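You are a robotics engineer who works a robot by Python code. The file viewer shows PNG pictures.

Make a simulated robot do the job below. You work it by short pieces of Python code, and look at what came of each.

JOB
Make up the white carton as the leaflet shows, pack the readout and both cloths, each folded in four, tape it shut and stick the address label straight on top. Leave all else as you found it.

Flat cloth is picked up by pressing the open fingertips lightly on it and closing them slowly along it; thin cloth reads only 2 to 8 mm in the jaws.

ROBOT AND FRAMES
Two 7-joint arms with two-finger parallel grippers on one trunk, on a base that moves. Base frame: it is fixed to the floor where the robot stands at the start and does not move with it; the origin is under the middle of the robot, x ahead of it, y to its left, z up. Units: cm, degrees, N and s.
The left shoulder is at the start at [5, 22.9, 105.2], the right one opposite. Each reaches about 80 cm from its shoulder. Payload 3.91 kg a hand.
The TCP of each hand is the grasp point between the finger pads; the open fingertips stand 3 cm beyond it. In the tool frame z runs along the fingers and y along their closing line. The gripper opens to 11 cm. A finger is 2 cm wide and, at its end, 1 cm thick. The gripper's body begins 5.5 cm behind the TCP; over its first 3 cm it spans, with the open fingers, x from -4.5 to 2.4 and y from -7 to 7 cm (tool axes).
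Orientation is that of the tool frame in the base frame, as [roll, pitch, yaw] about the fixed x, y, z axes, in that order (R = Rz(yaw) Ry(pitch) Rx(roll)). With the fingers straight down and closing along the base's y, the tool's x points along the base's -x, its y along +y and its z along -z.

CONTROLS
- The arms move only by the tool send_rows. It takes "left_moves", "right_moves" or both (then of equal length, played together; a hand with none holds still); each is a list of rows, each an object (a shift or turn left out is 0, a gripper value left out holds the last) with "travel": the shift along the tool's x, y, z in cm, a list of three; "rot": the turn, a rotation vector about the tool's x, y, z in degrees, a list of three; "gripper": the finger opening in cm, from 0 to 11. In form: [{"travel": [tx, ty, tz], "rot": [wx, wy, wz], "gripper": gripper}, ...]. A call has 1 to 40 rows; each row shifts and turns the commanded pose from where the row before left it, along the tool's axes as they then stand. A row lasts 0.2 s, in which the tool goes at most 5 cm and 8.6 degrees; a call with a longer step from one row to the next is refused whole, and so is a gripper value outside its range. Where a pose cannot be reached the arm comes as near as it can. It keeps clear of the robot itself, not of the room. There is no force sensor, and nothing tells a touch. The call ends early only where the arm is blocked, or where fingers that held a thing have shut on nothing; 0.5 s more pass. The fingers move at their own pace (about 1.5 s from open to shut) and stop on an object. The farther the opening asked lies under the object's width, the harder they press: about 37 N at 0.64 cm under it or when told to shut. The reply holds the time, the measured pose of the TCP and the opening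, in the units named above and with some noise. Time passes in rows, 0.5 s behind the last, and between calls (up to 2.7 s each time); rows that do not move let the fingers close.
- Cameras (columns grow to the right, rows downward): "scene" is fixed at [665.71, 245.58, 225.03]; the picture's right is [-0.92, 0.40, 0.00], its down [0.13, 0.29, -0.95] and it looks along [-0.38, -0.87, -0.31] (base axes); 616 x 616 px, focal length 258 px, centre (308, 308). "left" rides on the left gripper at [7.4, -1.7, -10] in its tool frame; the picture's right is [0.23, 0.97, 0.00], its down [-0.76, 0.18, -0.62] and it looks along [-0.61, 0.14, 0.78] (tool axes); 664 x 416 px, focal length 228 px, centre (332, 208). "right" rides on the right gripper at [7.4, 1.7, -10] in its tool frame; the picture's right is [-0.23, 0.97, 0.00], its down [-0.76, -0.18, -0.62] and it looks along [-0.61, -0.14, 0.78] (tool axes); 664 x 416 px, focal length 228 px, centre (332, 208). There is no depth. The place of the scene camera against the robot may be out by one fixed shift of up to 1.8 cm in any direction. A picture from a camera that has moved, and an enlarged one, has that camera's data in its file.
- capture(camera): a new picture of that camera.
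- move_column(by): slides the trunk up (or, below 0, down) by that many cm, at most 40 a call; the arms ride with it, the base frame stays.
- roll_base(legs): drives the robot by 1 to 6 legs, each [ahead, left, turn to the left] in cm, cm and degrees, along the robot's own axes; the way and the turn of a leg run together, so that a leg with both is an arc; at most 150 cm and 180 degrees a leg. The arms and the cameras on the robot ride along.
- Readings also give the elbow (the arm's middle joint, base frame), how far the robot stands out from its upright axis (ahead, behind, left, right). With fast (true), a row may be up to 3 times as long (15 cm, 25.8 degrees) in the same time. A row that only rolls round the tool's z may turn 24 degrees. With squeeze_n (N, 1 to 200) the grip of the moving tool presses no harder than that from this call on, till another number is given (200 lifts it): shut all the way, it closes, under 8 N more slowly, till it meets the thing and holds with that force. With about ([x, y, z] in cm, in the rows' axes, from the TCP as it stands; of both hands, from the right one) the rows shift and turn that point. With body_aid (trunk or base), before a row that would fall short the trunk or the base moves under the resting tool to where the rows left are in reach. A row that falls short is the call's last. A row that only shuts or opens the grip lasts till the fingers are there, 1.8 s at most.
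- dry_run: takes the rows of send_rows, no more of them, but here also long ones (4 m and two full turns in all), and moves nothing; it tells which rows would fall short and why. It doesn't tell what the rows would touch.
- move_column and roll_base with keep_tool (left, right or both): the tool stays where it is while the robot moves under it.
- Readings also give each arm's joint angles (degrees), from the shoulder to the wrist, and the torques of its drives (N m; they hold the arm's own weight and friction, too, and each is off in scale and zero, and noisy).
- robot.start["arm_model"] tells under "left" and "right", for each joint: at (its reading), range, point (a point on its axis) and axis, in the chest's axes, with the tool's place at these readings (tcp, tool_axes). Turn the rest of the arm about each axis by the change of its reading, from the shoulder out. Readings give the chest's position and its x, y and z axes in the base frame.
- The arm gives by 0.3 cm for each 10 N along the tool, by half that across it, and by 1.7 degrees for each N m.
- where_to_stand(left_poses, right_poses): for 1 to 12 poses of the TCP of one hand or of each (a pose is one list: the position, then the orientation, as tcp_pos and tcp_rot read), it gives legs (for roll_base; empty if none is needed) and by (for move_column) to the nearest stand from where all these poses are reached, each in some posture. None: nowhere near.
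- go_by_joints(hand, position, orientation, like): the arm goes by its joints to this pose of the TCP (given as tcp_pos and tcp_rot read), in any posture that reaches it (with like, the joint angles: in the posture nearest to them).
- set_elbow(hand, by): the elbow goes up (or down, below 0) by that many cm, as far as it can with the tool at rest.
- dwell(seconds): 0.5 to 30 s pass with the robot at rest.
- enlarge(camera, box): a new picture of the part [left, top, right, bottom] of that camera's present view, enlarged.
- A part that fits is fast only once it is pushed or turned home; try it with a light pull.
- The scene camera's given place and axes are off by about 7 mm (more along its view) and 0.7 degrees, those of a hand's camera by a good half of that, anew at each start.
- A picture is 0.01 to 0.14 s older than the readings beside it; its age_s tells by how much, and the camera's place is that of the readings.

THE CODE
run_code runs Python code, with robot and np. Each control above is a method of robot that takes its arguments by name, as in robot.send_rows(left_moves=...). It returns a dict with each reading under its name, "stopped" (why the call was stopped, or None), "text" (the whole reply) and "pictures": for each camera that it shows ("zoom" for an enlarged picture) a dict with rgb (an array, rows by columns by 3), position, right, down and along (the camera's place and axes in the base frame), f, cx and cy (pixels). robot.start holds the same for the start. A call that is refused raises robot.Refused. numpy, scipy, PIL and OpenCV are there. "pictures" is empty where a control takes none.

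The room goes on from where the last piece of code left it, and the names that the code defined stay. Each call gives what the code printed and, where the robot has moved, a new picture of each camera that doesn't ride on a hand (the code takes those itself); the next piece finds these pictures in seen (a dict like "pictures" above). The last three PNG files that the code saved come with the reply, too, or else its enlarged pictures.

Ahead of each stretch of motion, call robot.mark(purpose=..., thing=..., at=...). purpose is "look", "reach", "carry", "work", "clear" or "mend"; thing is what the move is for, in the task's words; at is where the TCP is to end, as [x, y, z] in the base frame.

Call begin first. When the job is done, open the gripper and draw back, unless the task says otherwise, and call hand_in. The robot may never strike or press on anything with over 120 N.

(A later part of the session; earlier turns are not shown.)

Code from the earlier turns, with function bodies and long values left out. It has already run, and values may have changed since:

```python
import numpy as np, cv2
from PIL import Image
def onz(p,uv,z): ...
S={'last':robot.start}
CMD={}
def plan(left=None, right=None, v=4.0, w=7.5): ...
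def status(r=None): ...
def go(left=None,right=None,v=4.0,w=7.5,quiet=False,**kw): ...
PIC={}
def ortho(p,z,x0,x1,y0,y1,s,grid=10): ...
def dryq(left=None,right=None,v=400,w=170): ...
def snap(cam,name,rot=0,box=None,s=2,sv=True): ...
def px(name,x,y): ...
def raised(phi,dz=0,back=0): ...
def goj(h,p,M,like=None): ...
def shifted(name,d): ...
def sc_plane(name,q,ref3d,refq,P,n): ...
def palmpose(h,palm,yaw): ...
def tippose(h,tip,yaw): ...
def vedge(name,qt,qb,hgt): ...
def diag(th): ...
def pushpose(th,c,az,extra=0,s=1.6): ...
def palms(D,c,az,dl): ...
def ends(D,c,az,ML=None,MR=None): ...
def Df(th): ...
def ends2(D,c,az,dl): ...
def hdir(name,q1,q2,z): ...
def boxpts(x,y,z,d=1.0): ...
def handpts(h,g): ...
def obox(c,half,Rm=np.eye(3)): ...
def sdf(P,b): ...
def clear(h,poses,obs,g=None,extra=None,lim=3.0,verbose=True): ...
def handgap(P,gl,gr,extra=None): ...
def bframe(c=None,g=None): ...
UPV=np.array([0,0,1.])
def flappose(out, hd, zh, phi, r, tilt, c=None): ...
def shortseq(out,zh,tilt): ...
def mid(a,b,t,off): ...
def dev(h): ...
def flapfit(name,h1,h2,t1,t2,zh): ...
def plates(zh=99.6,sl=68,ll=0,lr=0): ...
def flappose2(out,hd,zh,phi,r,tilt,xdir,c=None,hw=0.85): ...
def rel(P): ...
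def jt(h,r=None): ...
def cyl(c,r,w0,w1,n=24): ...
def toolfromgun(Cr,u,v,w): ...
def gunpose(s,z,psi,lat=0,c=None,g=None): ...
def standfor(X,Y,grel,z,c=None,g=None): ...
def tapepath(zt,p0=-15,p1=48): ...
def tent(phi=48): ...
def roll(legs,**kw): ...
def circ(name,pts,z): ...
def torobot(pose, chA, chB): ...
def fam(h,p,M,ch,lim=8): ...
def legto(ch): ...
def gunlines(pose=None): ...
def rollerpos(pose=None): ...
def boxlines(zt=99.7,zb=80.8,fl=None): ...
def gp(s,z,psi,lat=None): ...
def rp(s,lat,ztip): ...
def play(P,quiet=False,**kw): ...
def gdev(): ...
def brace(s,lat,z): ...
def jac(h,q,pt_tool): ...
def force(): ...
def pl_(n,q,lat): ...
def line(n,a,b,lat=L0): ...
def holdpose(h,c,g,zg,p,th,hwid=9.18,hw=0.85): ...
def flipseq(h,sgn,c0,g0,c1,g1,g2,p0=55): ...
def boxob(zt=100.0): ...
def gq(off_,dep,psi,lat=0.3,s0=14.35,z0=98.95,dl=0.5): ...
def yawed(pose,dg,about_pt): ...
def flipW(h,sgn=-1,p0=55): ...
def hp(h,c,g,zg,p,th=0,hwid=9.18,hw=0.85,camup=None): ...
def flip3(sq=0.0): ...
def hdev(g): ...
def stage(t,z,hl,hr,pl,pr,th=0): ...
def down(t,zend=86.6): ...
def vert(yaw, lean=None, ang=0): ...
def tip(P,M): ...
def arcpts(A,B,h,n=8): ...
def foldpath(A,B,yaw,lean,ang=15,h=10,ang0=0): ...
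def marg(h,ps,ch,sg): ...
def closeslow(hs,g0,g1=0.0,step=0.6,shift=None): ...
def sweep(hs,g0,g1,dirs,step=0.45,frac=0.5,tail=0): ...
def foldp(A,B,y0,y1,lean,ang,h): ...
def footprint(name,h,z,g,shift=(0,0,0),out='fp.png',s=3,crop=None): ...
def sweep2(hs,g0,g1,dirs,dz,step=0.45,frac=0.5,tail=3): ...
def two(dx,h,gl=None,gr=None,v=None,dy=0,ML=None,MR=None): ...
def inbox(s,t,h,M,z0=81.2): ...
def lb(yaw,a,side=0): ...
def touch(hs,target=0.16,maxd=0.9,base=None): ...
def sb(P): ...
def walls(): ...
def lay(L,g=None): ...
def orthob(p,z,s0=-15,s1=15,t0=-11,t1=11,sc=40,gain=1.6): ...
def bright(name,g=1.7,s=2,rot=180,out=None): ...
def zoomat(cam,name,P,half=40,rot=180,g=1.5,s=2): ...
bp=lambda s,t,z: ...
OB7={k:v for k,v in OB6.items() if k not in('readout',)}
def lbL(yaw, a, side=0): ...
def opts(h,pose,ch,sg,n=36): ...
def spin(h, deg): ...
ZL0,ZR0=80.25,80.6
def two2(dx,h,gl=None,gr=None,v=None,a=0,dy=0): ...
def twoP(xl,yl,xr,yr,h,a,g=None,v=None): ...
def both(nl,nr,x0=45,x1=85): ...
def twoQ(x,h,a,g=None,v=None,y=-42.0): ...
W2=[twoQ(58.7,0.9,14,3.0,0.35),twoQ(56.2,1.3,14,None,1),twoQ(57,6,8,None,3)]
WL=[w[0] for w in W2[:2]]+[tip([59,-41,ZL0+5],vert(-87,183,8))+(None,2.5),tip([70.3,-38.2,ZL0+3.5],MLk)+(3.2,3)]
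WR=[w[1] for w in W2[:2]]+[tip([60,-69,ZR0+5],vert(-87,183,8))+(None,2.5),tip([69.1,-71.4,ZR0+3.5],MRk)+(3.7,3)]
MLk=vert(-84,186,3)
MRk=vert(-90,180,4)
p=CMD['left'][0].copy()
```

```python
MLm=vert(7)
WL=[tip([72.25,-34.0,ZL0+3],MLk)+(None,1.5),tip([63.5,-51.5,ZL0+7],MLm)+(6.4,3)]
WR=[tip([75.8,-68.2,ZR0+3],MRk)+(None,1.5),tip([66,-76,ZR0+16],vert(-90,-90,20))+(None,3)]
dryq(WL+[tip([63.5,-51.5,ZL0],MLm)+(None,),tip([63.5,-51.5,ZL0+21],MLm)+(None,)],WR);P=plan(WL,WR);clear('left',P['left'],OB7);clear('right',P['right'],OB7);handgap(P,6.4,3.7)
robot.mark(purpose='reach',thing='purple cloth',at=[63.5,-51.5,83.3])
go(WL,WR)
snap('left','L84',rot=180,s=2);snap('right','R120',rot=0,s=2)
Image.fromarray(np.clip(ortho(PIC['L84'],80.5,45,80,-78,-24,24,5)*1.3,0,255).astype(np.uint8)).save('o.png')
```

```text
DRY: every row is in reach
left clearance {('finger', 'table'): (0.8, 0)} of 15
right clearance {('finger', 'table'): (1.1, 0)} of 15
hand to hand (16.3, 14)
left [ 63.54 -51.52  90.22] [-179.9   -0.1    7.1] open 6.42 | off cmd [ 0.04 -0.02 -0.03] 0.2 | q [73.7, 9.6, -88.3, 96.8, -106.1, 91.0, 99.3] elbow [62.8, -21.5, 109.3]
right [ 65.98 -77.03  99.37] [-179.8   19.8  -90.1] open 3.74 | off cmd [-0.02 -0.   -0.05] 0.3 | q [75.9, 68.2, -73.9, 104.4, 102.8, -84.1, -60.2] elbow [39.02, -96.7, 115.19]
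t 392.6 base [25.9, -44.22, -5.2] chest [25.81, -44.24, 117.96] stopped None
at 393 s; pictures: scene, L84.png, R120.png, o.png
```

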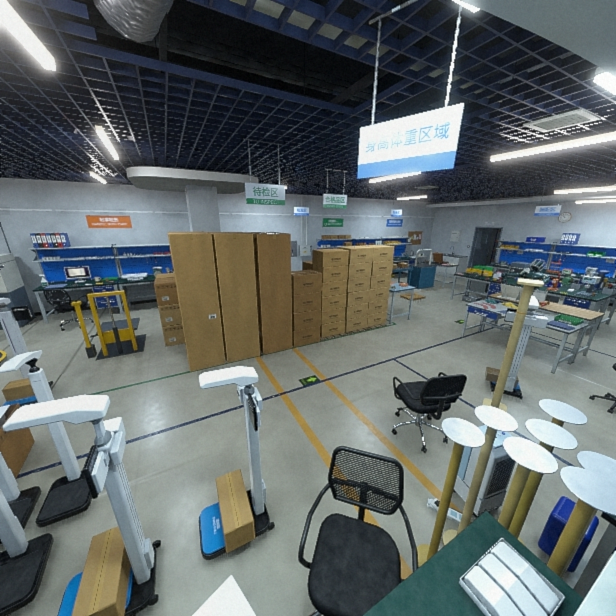

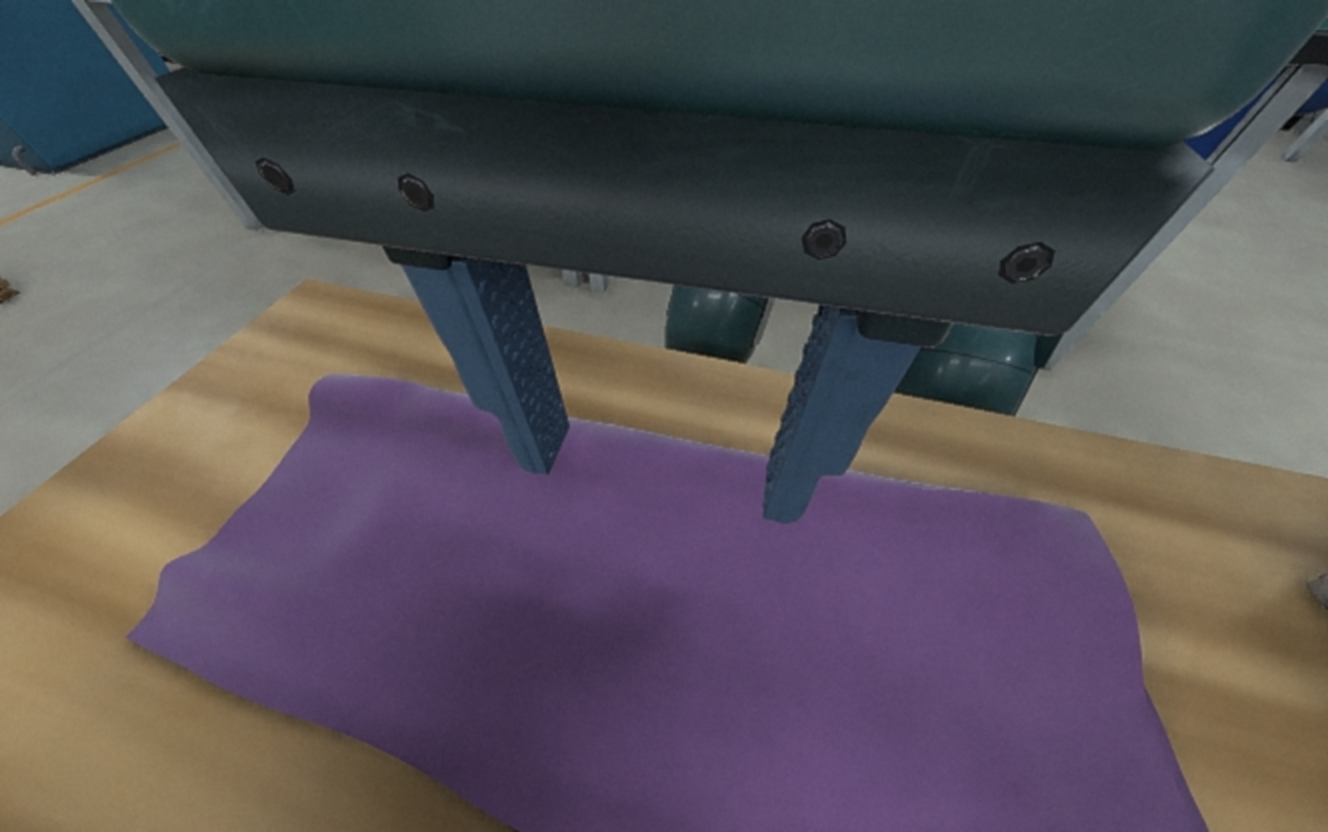

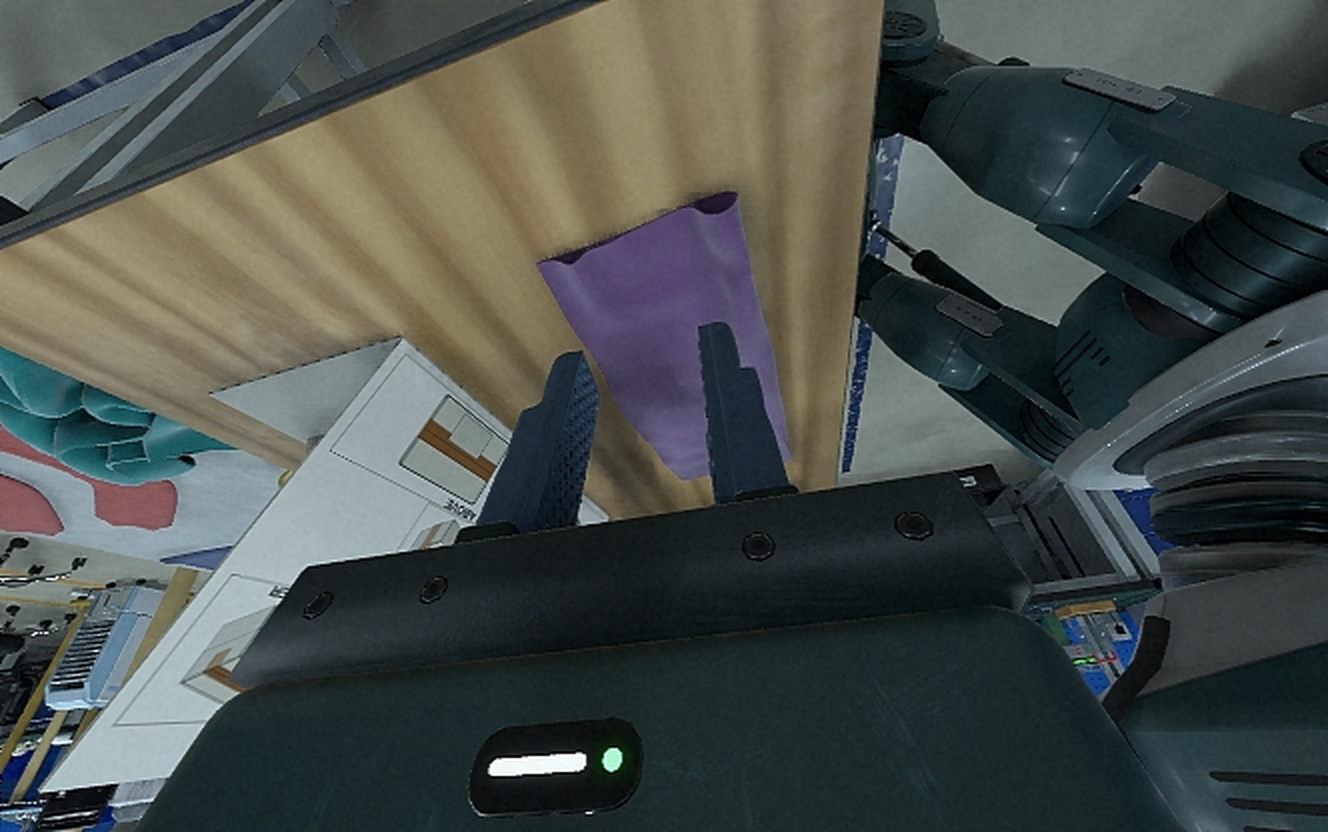

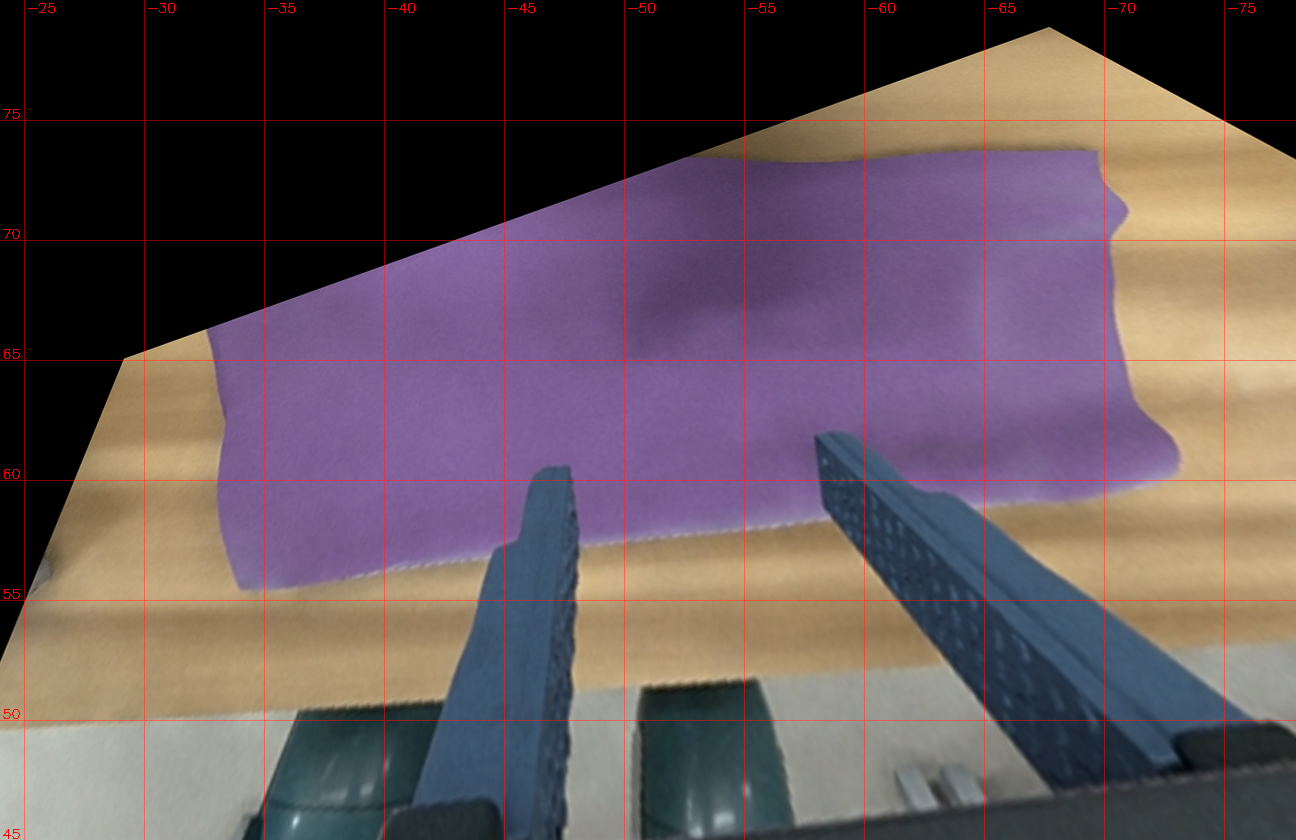

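```python
r=robot.set_elbow(hand='left',by=5);S['last']=r;status()
MLm=vert(6.5)
go([tip([64,-52.0,81.5],MLm)+(None,2.0),tip([64,-52.0,80.3],MLm)+(None,0.6)])
if S['last']['left_elbow'][2]>107.5: touch(['left'],target=0.19)
snap('left','L85',rot=180,s=2)
```

```text
left [ 63.53 -51.55  90.22] [-180.    -0.1    6.9] open 6.42 | off cmd [ 0.03 -0.05 -0.03] 0.1 | q [83.9, 8.9, -99.1, 96.9, -97.4, 80.8, 101.3] elbow [63.8, -21.91, 114.32]
right [ 65.99 -77.01  99.36] [-179.9   19.8  -90.1] open 3.74 | off cmd [-0.01  0.02 -0.06] 0.3 | q [75.9, 68.1, -73.9, 104.3, 102.8, -84.2, -60.2] elbow [39.0, -96.6, 115.21]
t 393.5 base [25.9, -44.22, -5.2] chest [25.79, -44.2, 117.88] stopped None
left [ 64.01 -52.03  83.36] [-179.9    0.     6.4] open 6.42 | off cmd [ 0.01 -0.03  0.06] 0.1 | q [77.1, 6.4, -103.8, 89.7, -103.2, 75.2, 98.3] elbow [63.09, -23.19, 110.5]
right [ 65.97 -76.99  99.38] [-179.9   19.8  -90.1] open 3.74 | off cmd [-0.03  0.04 -0.04] 0.3 | q [75.9, 68.1, -73.9, 104.3, 102.8, -84.2, -60.2] elbow [39.0, -96.6, 115.21]
t 394.9 base [25.9, -44.22, -5.2] chest [25.77, -44.19, 117.89] stopped None
{'left': (np.float64(80.17), array([ 0.01, -0.03,  0.18]))}
at 395 s; pictures: scene, L85.png
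```

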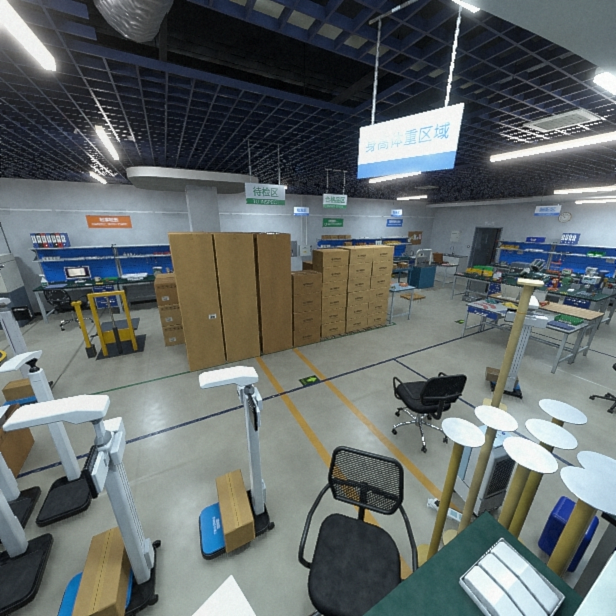

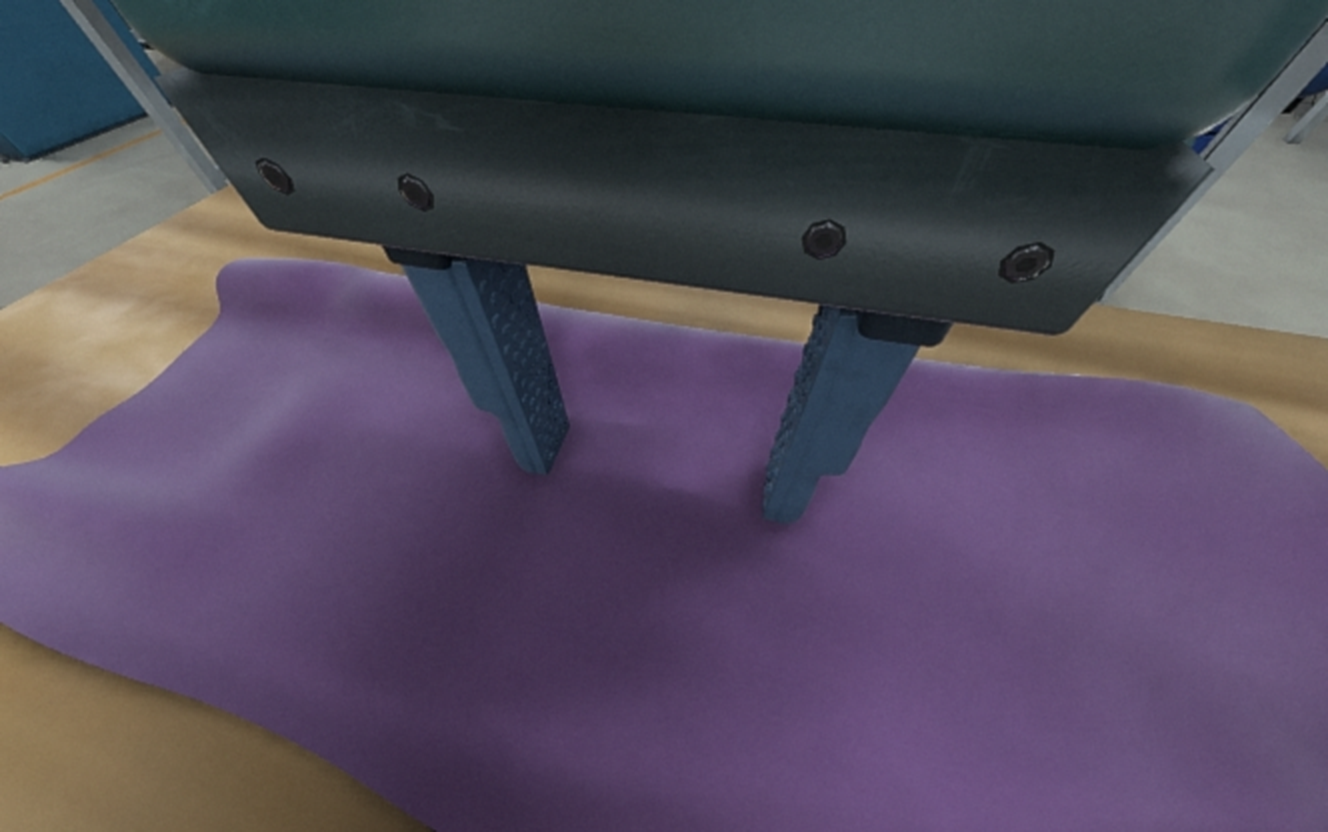

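```python
robot.mark(purpose='work',thing='purple cloth',at=[64,-52,83.3])
sweep2(['left'],6.4,4.0,{'left':[-0.25,-0.03,0]},{'left':0.0},tail=1)
snap('left','L86',rot=180,s=2);snap('right','R121',rot=0,s=2)
a=ortho(PIC['L85'],80.5,50,76,-78,-24,22,5);b=ortho(PIC['L86'],80.5,50,76,-78,-24,22,5)
Image.fromarray(np.clip(np.vstack([a,b])*1.3,0,255).astype(np.uint8)).save('o.png')
```

```text
left [ 63.85 -52.02  83.33] [180.   -0.4   6.6] open 3.96 | off cmd [0.15 0.02 0.16] 0.4 | q [77.1, 6.6, -103.9, 90.4, -103.8, 75.1, 99.2] elbow [63.08, -23.1, 110.5]
right [ 65.97 -77.    99.38] [-179.9   19.8  -90.1] open 3.74 | off cmd [-0.03  0.03 -0.04] 0.3 | q [75.9, 68.1, -73.9, 104.3, 102.8, -84.2, -60.2] elbow [39.0, -96.6, 115.21]
t 398.0 base [25.9, -44.22, -5.2] chest [25.77, -44.19, 117.88] stopped None
at 398 s; pictures: scene, L86.png, R121.png, o.png
```

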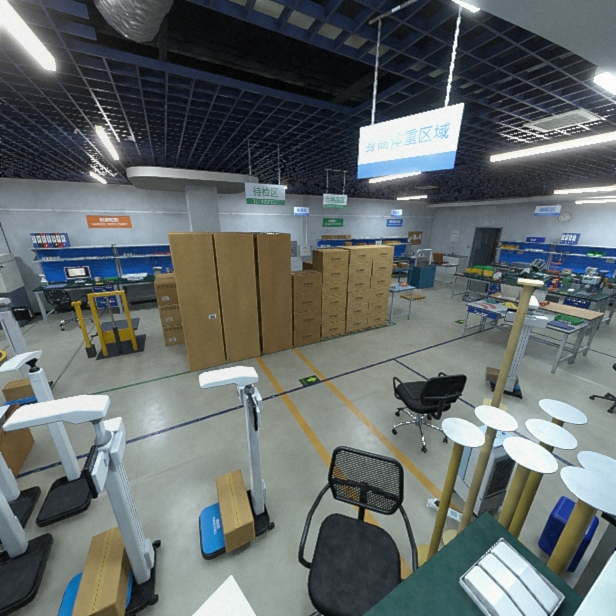

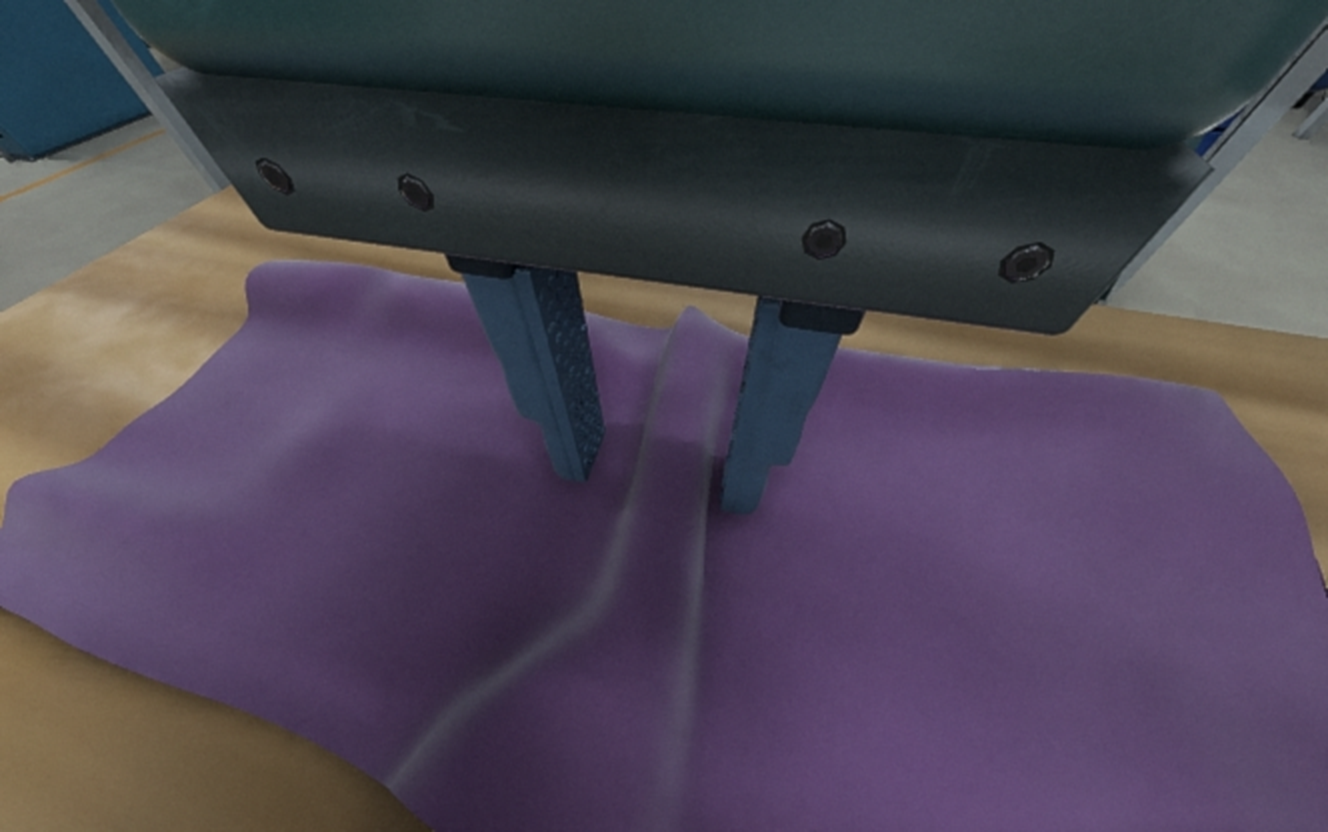

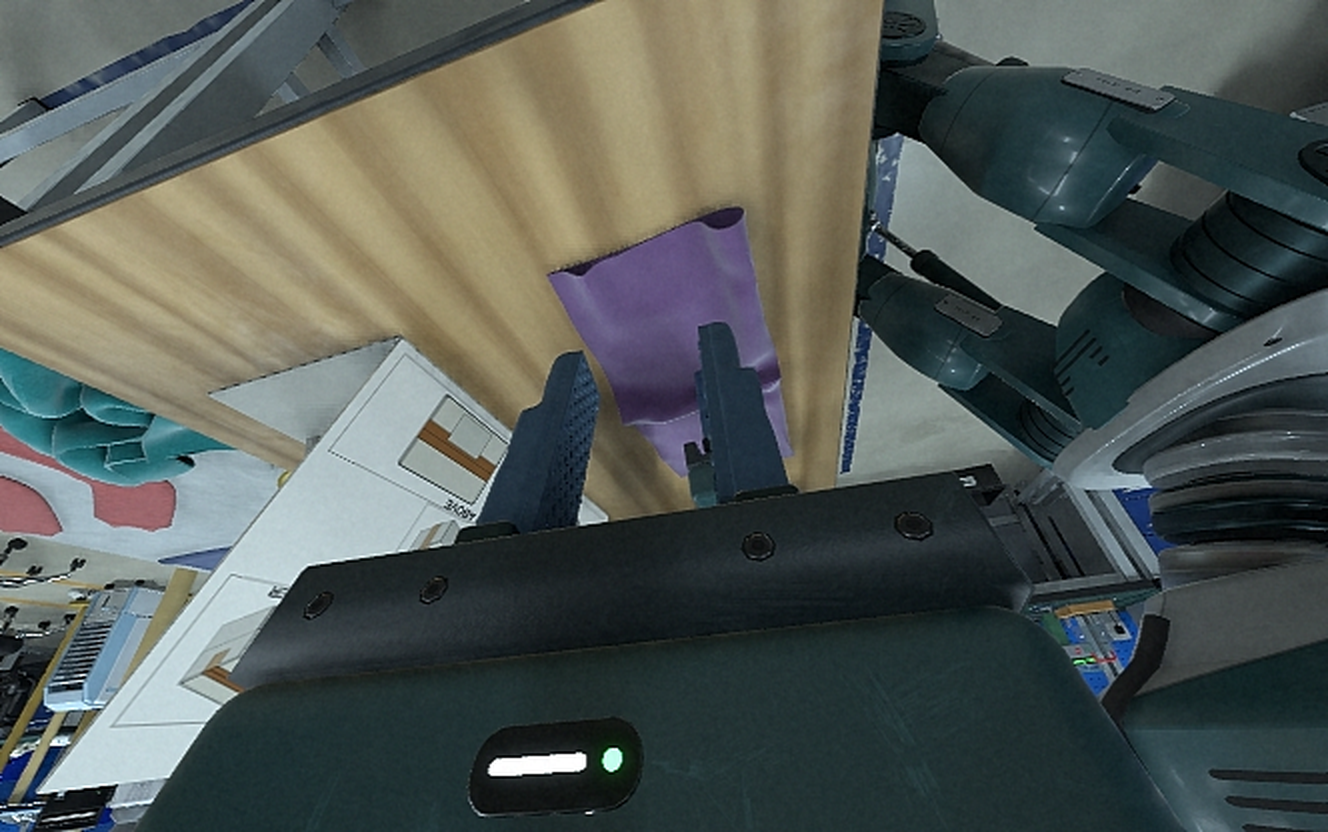

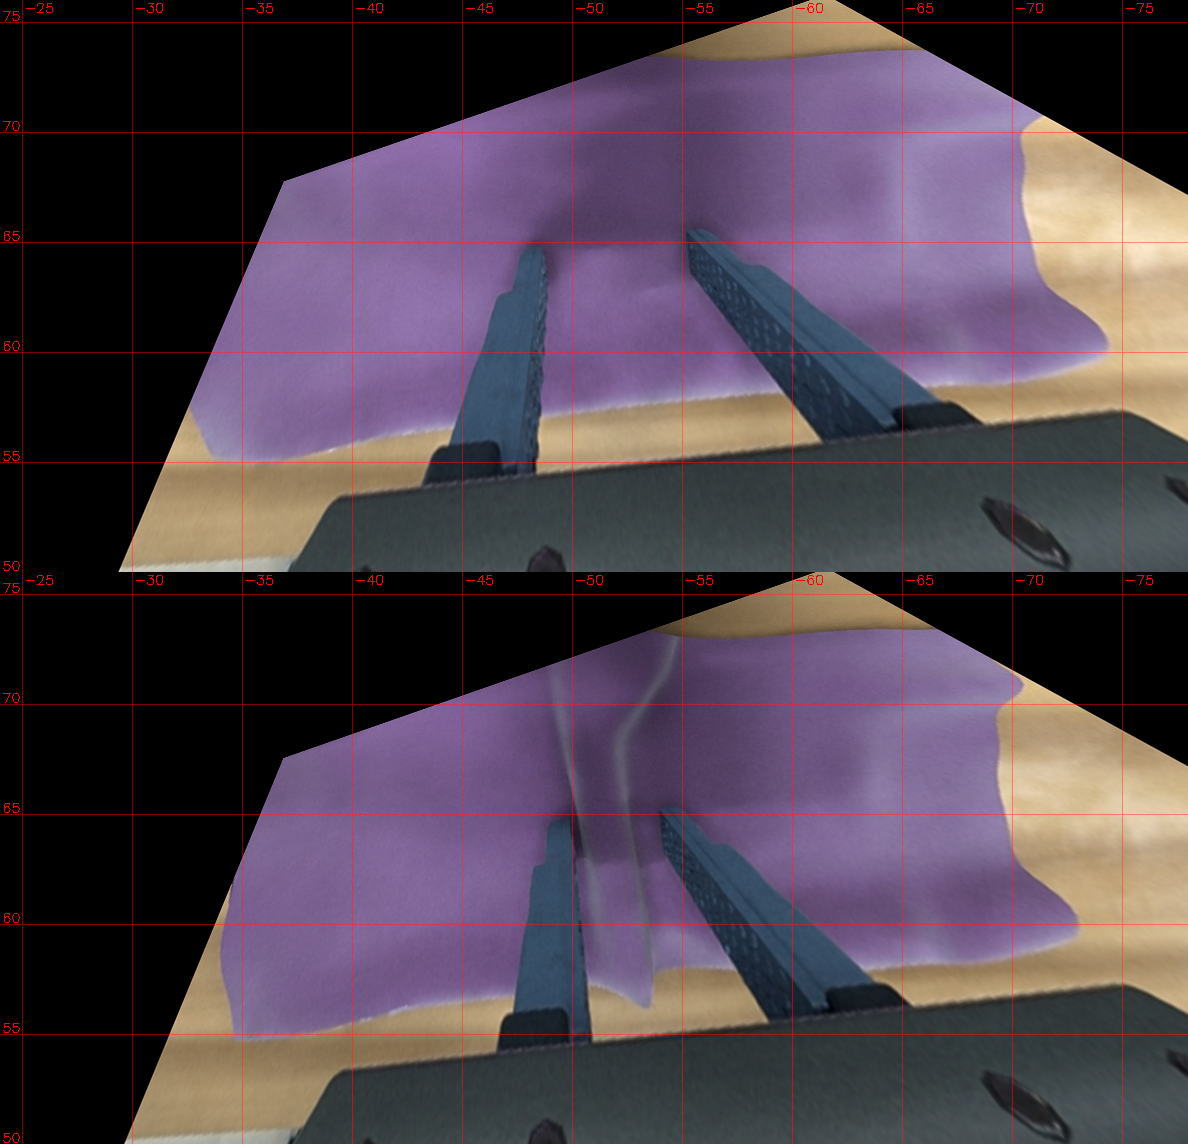

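```python
sweep2(['left'],4.0,0.3,{'left':[-0.2,-0.02,0]},{'left':0.0},tail=2)
p0=CMD['left'][0].copy()
robot.mark(purpose='carry',thing='purple cloth',at=[63.4,-52,104.3])
go([(p0+UPV*0.5,MLm,0,0.2),(p0+UPV*5,MLm,None,1.3)])
if S['last']['left_opening']>0.25: go([(p0+UPV*21,MLm,None,1.8)])
snap('left','L87',rot=180,s=2);snap('right','R122',rot=0,s=2)
```

```text
left [ 63.54 -52.12  83.38] [-179.8   -0.1    6.4] open 0.68 | off cmd [ 0.21 -0.05  0.21] 0.2 | q [77.0, 6.3, -103.8, 90.5, -103.5, 75.4, 99.2] elbow [63.1, -23.19, 110.5]
right [ 65.96 -76.99  99.38] [-179.9   19.8  -90.1] open 3.74 | off cmd [-0.04  0.04 -0.04] 0.3 | q [75.9, 68.1, -73.9, 104.3, 102.8, -84.2, -60.2] elbow [39.0, -96.6, 115.21]
t 401.5 base [25.9, -44.22, -5.2] chest [25.76, -44.18, 117.89] stopped None
left [ 63.34 -52.03  88.14] [-180.    -0.3    6.3] open 0.33 | off cmd [ 0.01  0.04 -0.03] 0.4 | q [82.1, 7.6, -101.1, 95.2, -99.3, 78.8, 101.0] elbow [63.62, -22.59, 113.29]
right [ 65.98 -77.    99.37] [-179.9   19.8  -90.1] open 3.74 | off cmd [-0.02  0.03 -0.05] 0.3 | q [75.9, 68.1, -73.9, 104.3, 102.8, -84.2, -60.2] elbow [39.0, -96.6, 115.21]
t 403.3 base [25.9, -44.22, -5.2] chest [25.79, -44.2, 117.89] stopped None
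left [ 63.38 -52.05 104.2 ] [179.9  -0.3   6.3] open 0.33 | off cmd [0.05 0.02 0.03] 0.4 | q [96.4, 8.7, -87.2, 97.7, -83.4, 92.8, 100.9] elbow [63.8, -22.0, 121.5]
right [ 65.98 -77.    99.37] [-179.9   19.8  -90.1] open 3.74 | off cmd [-0.02  0.03 -0.05] 0.3 | q [75.9, 68.1, -73.9, 104.3, 102.8, -84.2, -60.2] elbow [39.0, -96.6, 115.21]
t 405.4 base [25.9, -44.22, -5.2] chest [25.79, -44.2, 117.89] stopped None
at 406 s; pictures: scene, L87.png, R122.png
```

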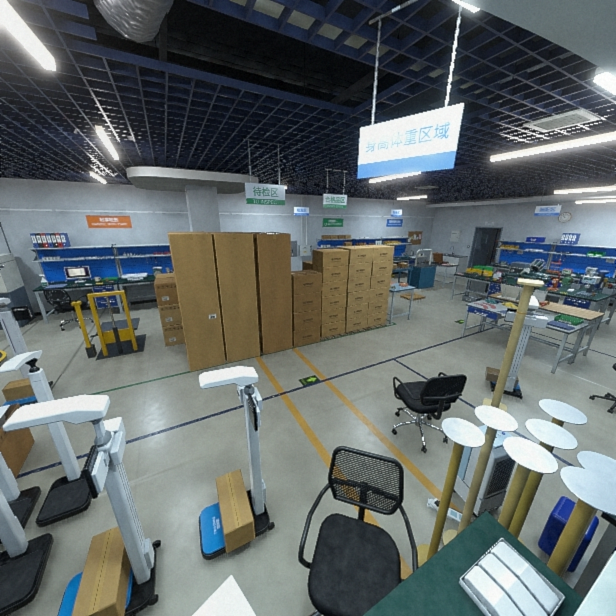

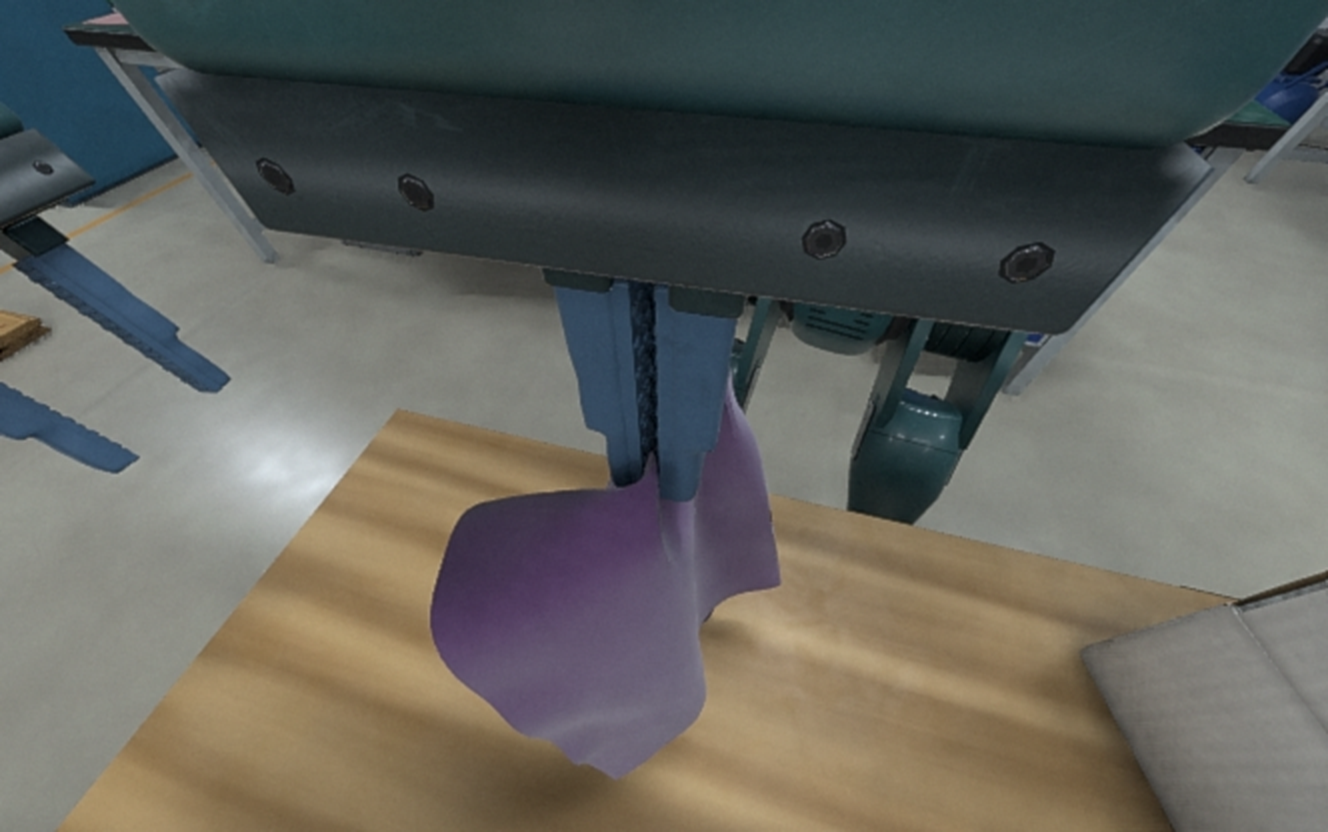

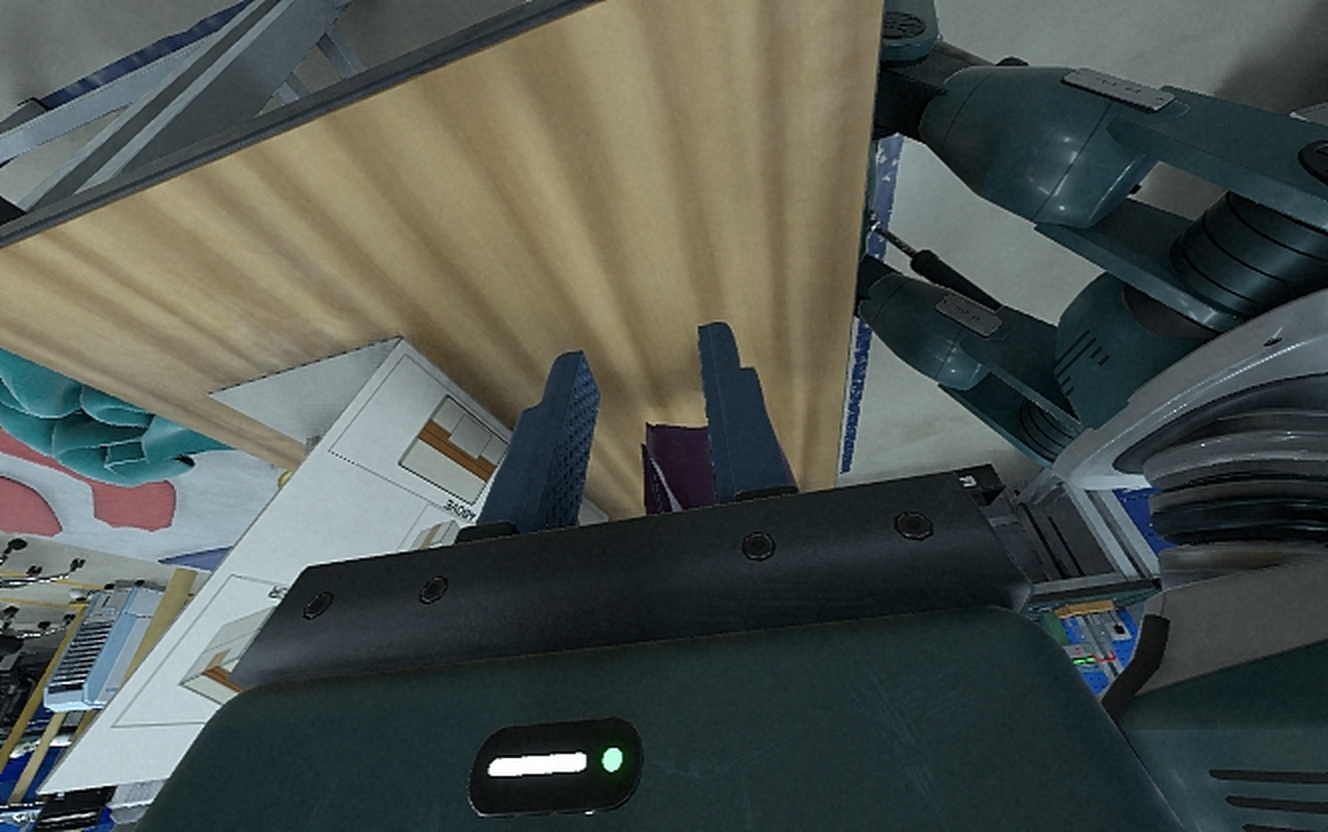

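```python
def lt(x,y,h,a,g=None,v=None): return tip([x,y,ZL0+h],vert(6.5,96.5,a))+(g,v)
W=[lt(67.5,-60,19,0,v=2.2),lt(67.5,-59.3,16.7,0,v=1.2),lt(66.8,-55.5,13.8,2,v=1.8),lt(65,-47.5,7.5,8,v=2),lt(63.5,-41.5,2.8,14,v=1.7),lt(63,-39.3,1.3,15,v=1.0)]
dryq(W);P=plan(W,[None]*len(W));clear('left',P['left'],OB7,g=0.3);handgap(P,0.3,3.7)
robot.mark(purpose='work',thing='purple cloth',at=list(W[-1][0].round(1)))
go(W)
snap('left','L88',rot=180,s=2,sv=False);bright('L88',1.4);snap('right','R123',rot=0,s=2,sv=False)
zoomat('right','Zb',[66,-50,81],half=70,rot=0,g=1.4)
Image.fromarray(np.clip(ortho(PIC['L88'],80.5,50,78,-64,-30,34,5)*1.4,0,255).astype(np.uint8)).save('o.png')
```

```text
DRY: every row is in reach
left clearance {('finger', 'table'): (0.5, 24)} of 25
hand to hand (7.4, 4)
left [ 62.98 -38.51  84.47] [165.    0.1   6.5] open 0.33 | off cmd [0.07 0.02 0.02] 0.1 | q [75.1, 41.5, -103.2, 117.2, -111.4, 60.2, 91.7] elbow [58.21, -5.1, 111.2]
right [ 65.96 -77.    99.38] [-179.7   20.2  -90. ] open 3.74 | off cmd [-0.04  0.03 -0.04] 0.4 | q [75.7, 68.4, -73.8, 104.3, 103.1, -83.8, -60.5] elbow [38.89, -96.69, 115.2]
t 412.5 base [25.9, -44.22, -5.2] chest [25.78, -44.17, 117.92] stopped None
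at 413 s; pictures: scene, L88.png, Zb.png, o.png
```

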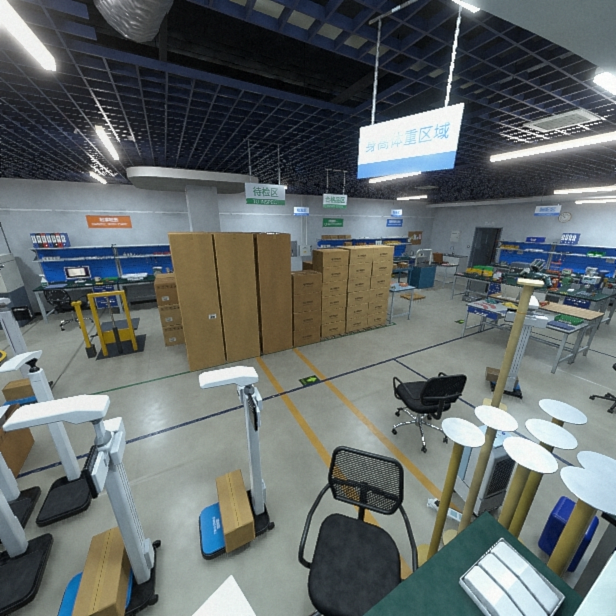

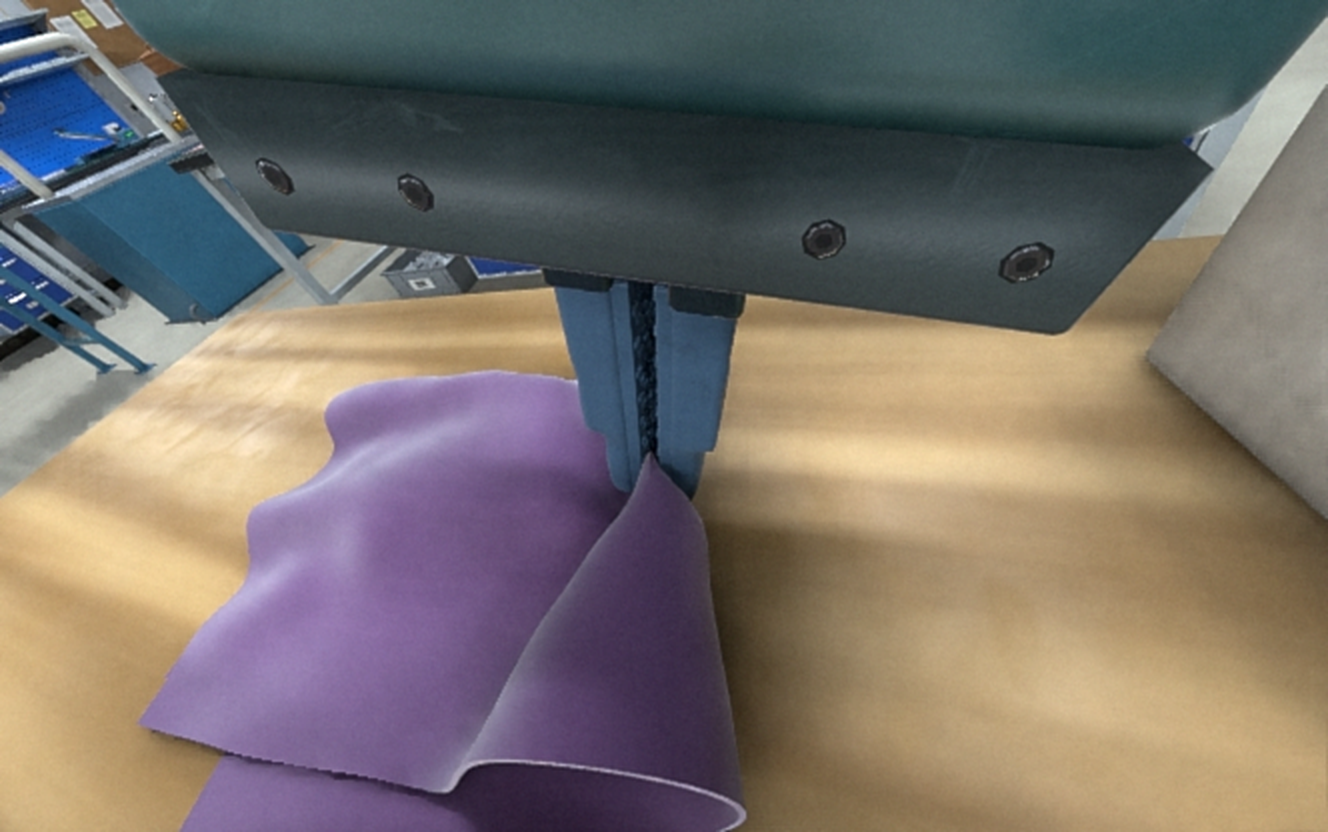

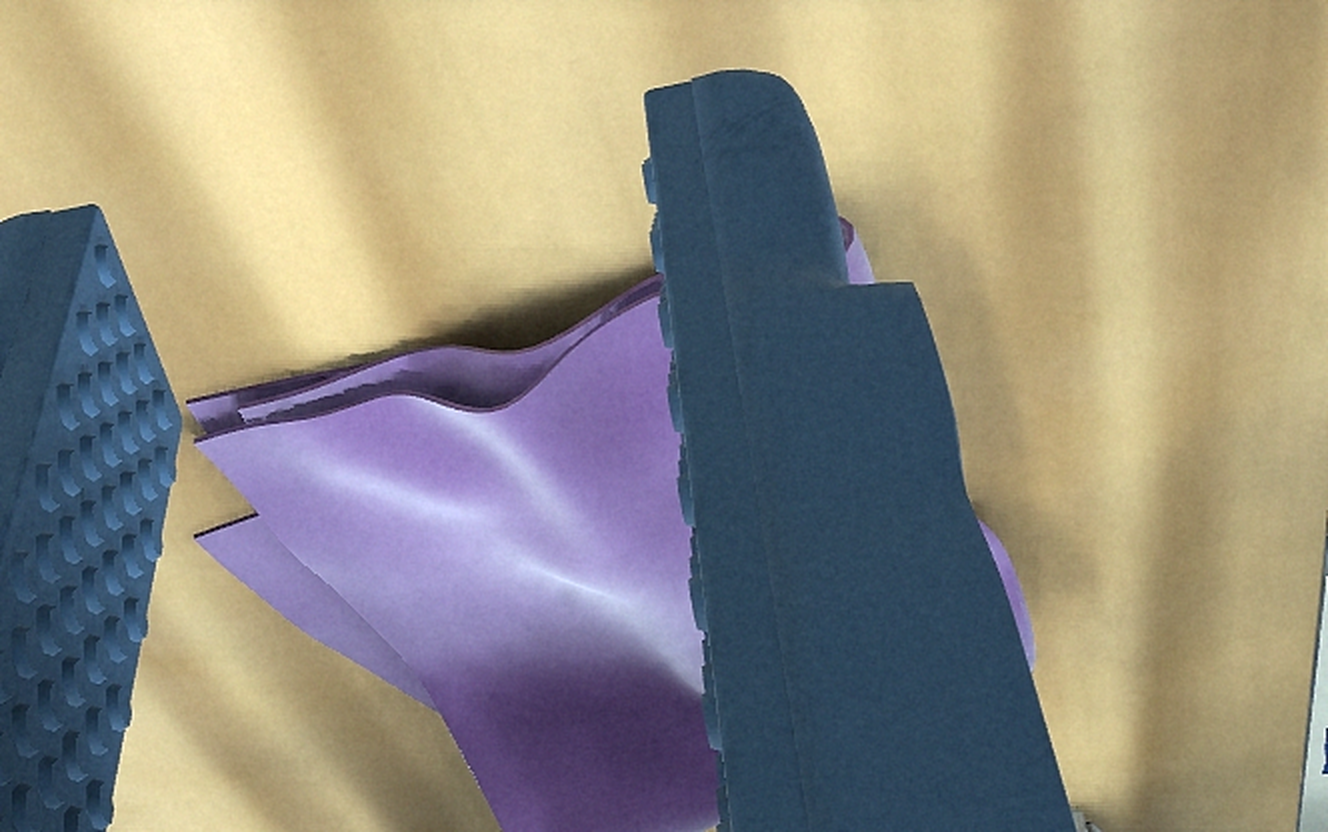

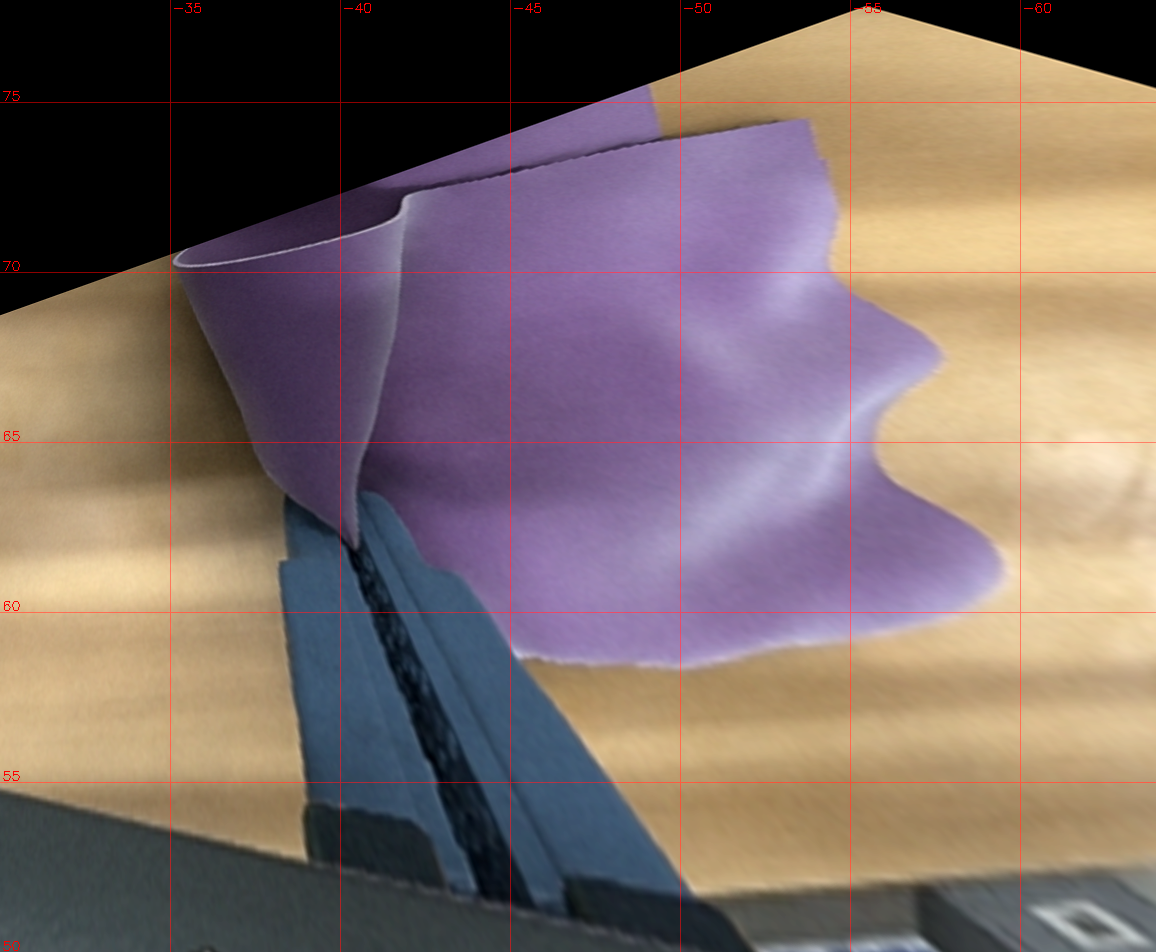

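```python
for xy in[(195,537),(257,515),(195,440),(188,402),(240,412),(440,710)]: print(xy,onz(*px('Zb',*xy),80.8).round(1))
MRk=vert(-82,188,4)
WR=[tip([77,-56,ZR0+6],MRk)+(None,3.5),tip([77.9,-48.5,ZR0+2.5],MRk)+(None,2.5)]
dryq(None,WR);P=plan([None]*2,WR);clear('right',P['right'],OB7);handgap(P,0.3,3.7)
```

```text
(195, 537) [ 77.  -48.4  80.8]
(257, 515) [ 75.4 -48.9  80.8]
(195, 440) [ 75.8 -52.1  80.8]
(188, 402) [ 75.5 -53.5  80.8]
(240, 412) [ 74.6 -52.8  80.8]
(440, 710) [ 73.8 -38.1  80.8]
DRY: every row is in reach
right clearance {('finger', 'table'): (2.1, 11)} of 12
hand to hand (4.1, 11)
at 413 s; pictures: scene
```

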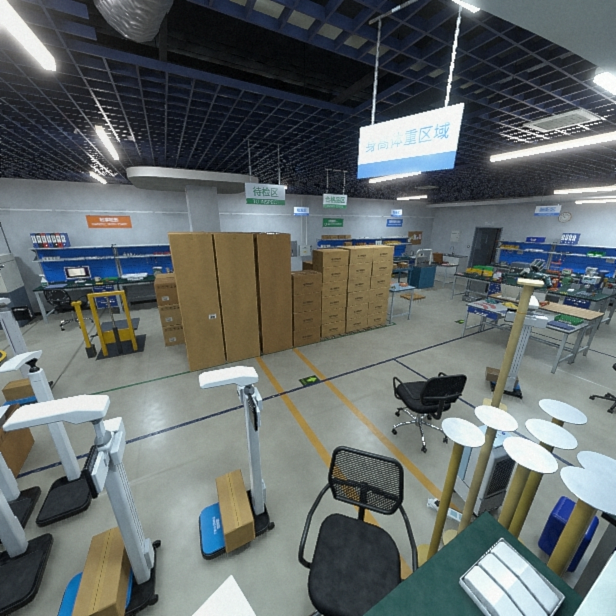

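```python
MRk=vert(-80,190,4)
WR=[tip([77.5,-56,ZR0+6],MRk)+(None,3.5),tip([78.2,-46.9,ZR0+2.0],MRk)+(None,2.5)]
P=plan([None]*2,WR);handgap(P,0.3,3.7)
robot.mark(purpose='reach',thing='purple cloth',at=[78.2,-46.9,83.6])
go(None,WR)
snap('right','R124',rot=0,s=2,sv=False);bright('R124',1.3,rot=0);footprint('R124','right',80.7,3.74,out='fpR.png',s=5,crop=(260,70,500,220))
```

```text
hand to hand (3.7, 11)
left [ 62.97 -38.52  84.46] [165.    0.1   6.5] open 0.33 | off cmd [0.06 0.01 0.01] 0.1 | q [75.2, 41.5, -103.2, 117.2, -111.3, 60.2, 91.7] elbow [58.21, -5.1, 111.2]
right [ 77.98 -46.87  85.63] [-175.9    0.2  -80.2] open 3.74 | off cmd [-0.01  0.07  0.04] 0.3 | q [73.8, 4.1, -90.1, 64.1, 73.1, -78.9, -43.8] elbow [58.3, -70.51, 109.2]
t 415.6 base [25.9, -44.22, -5.2] chest [25.78, -44.21, 117.89] stopped None
at 416 s; pictures: scene, R124.png, fpR.png
```

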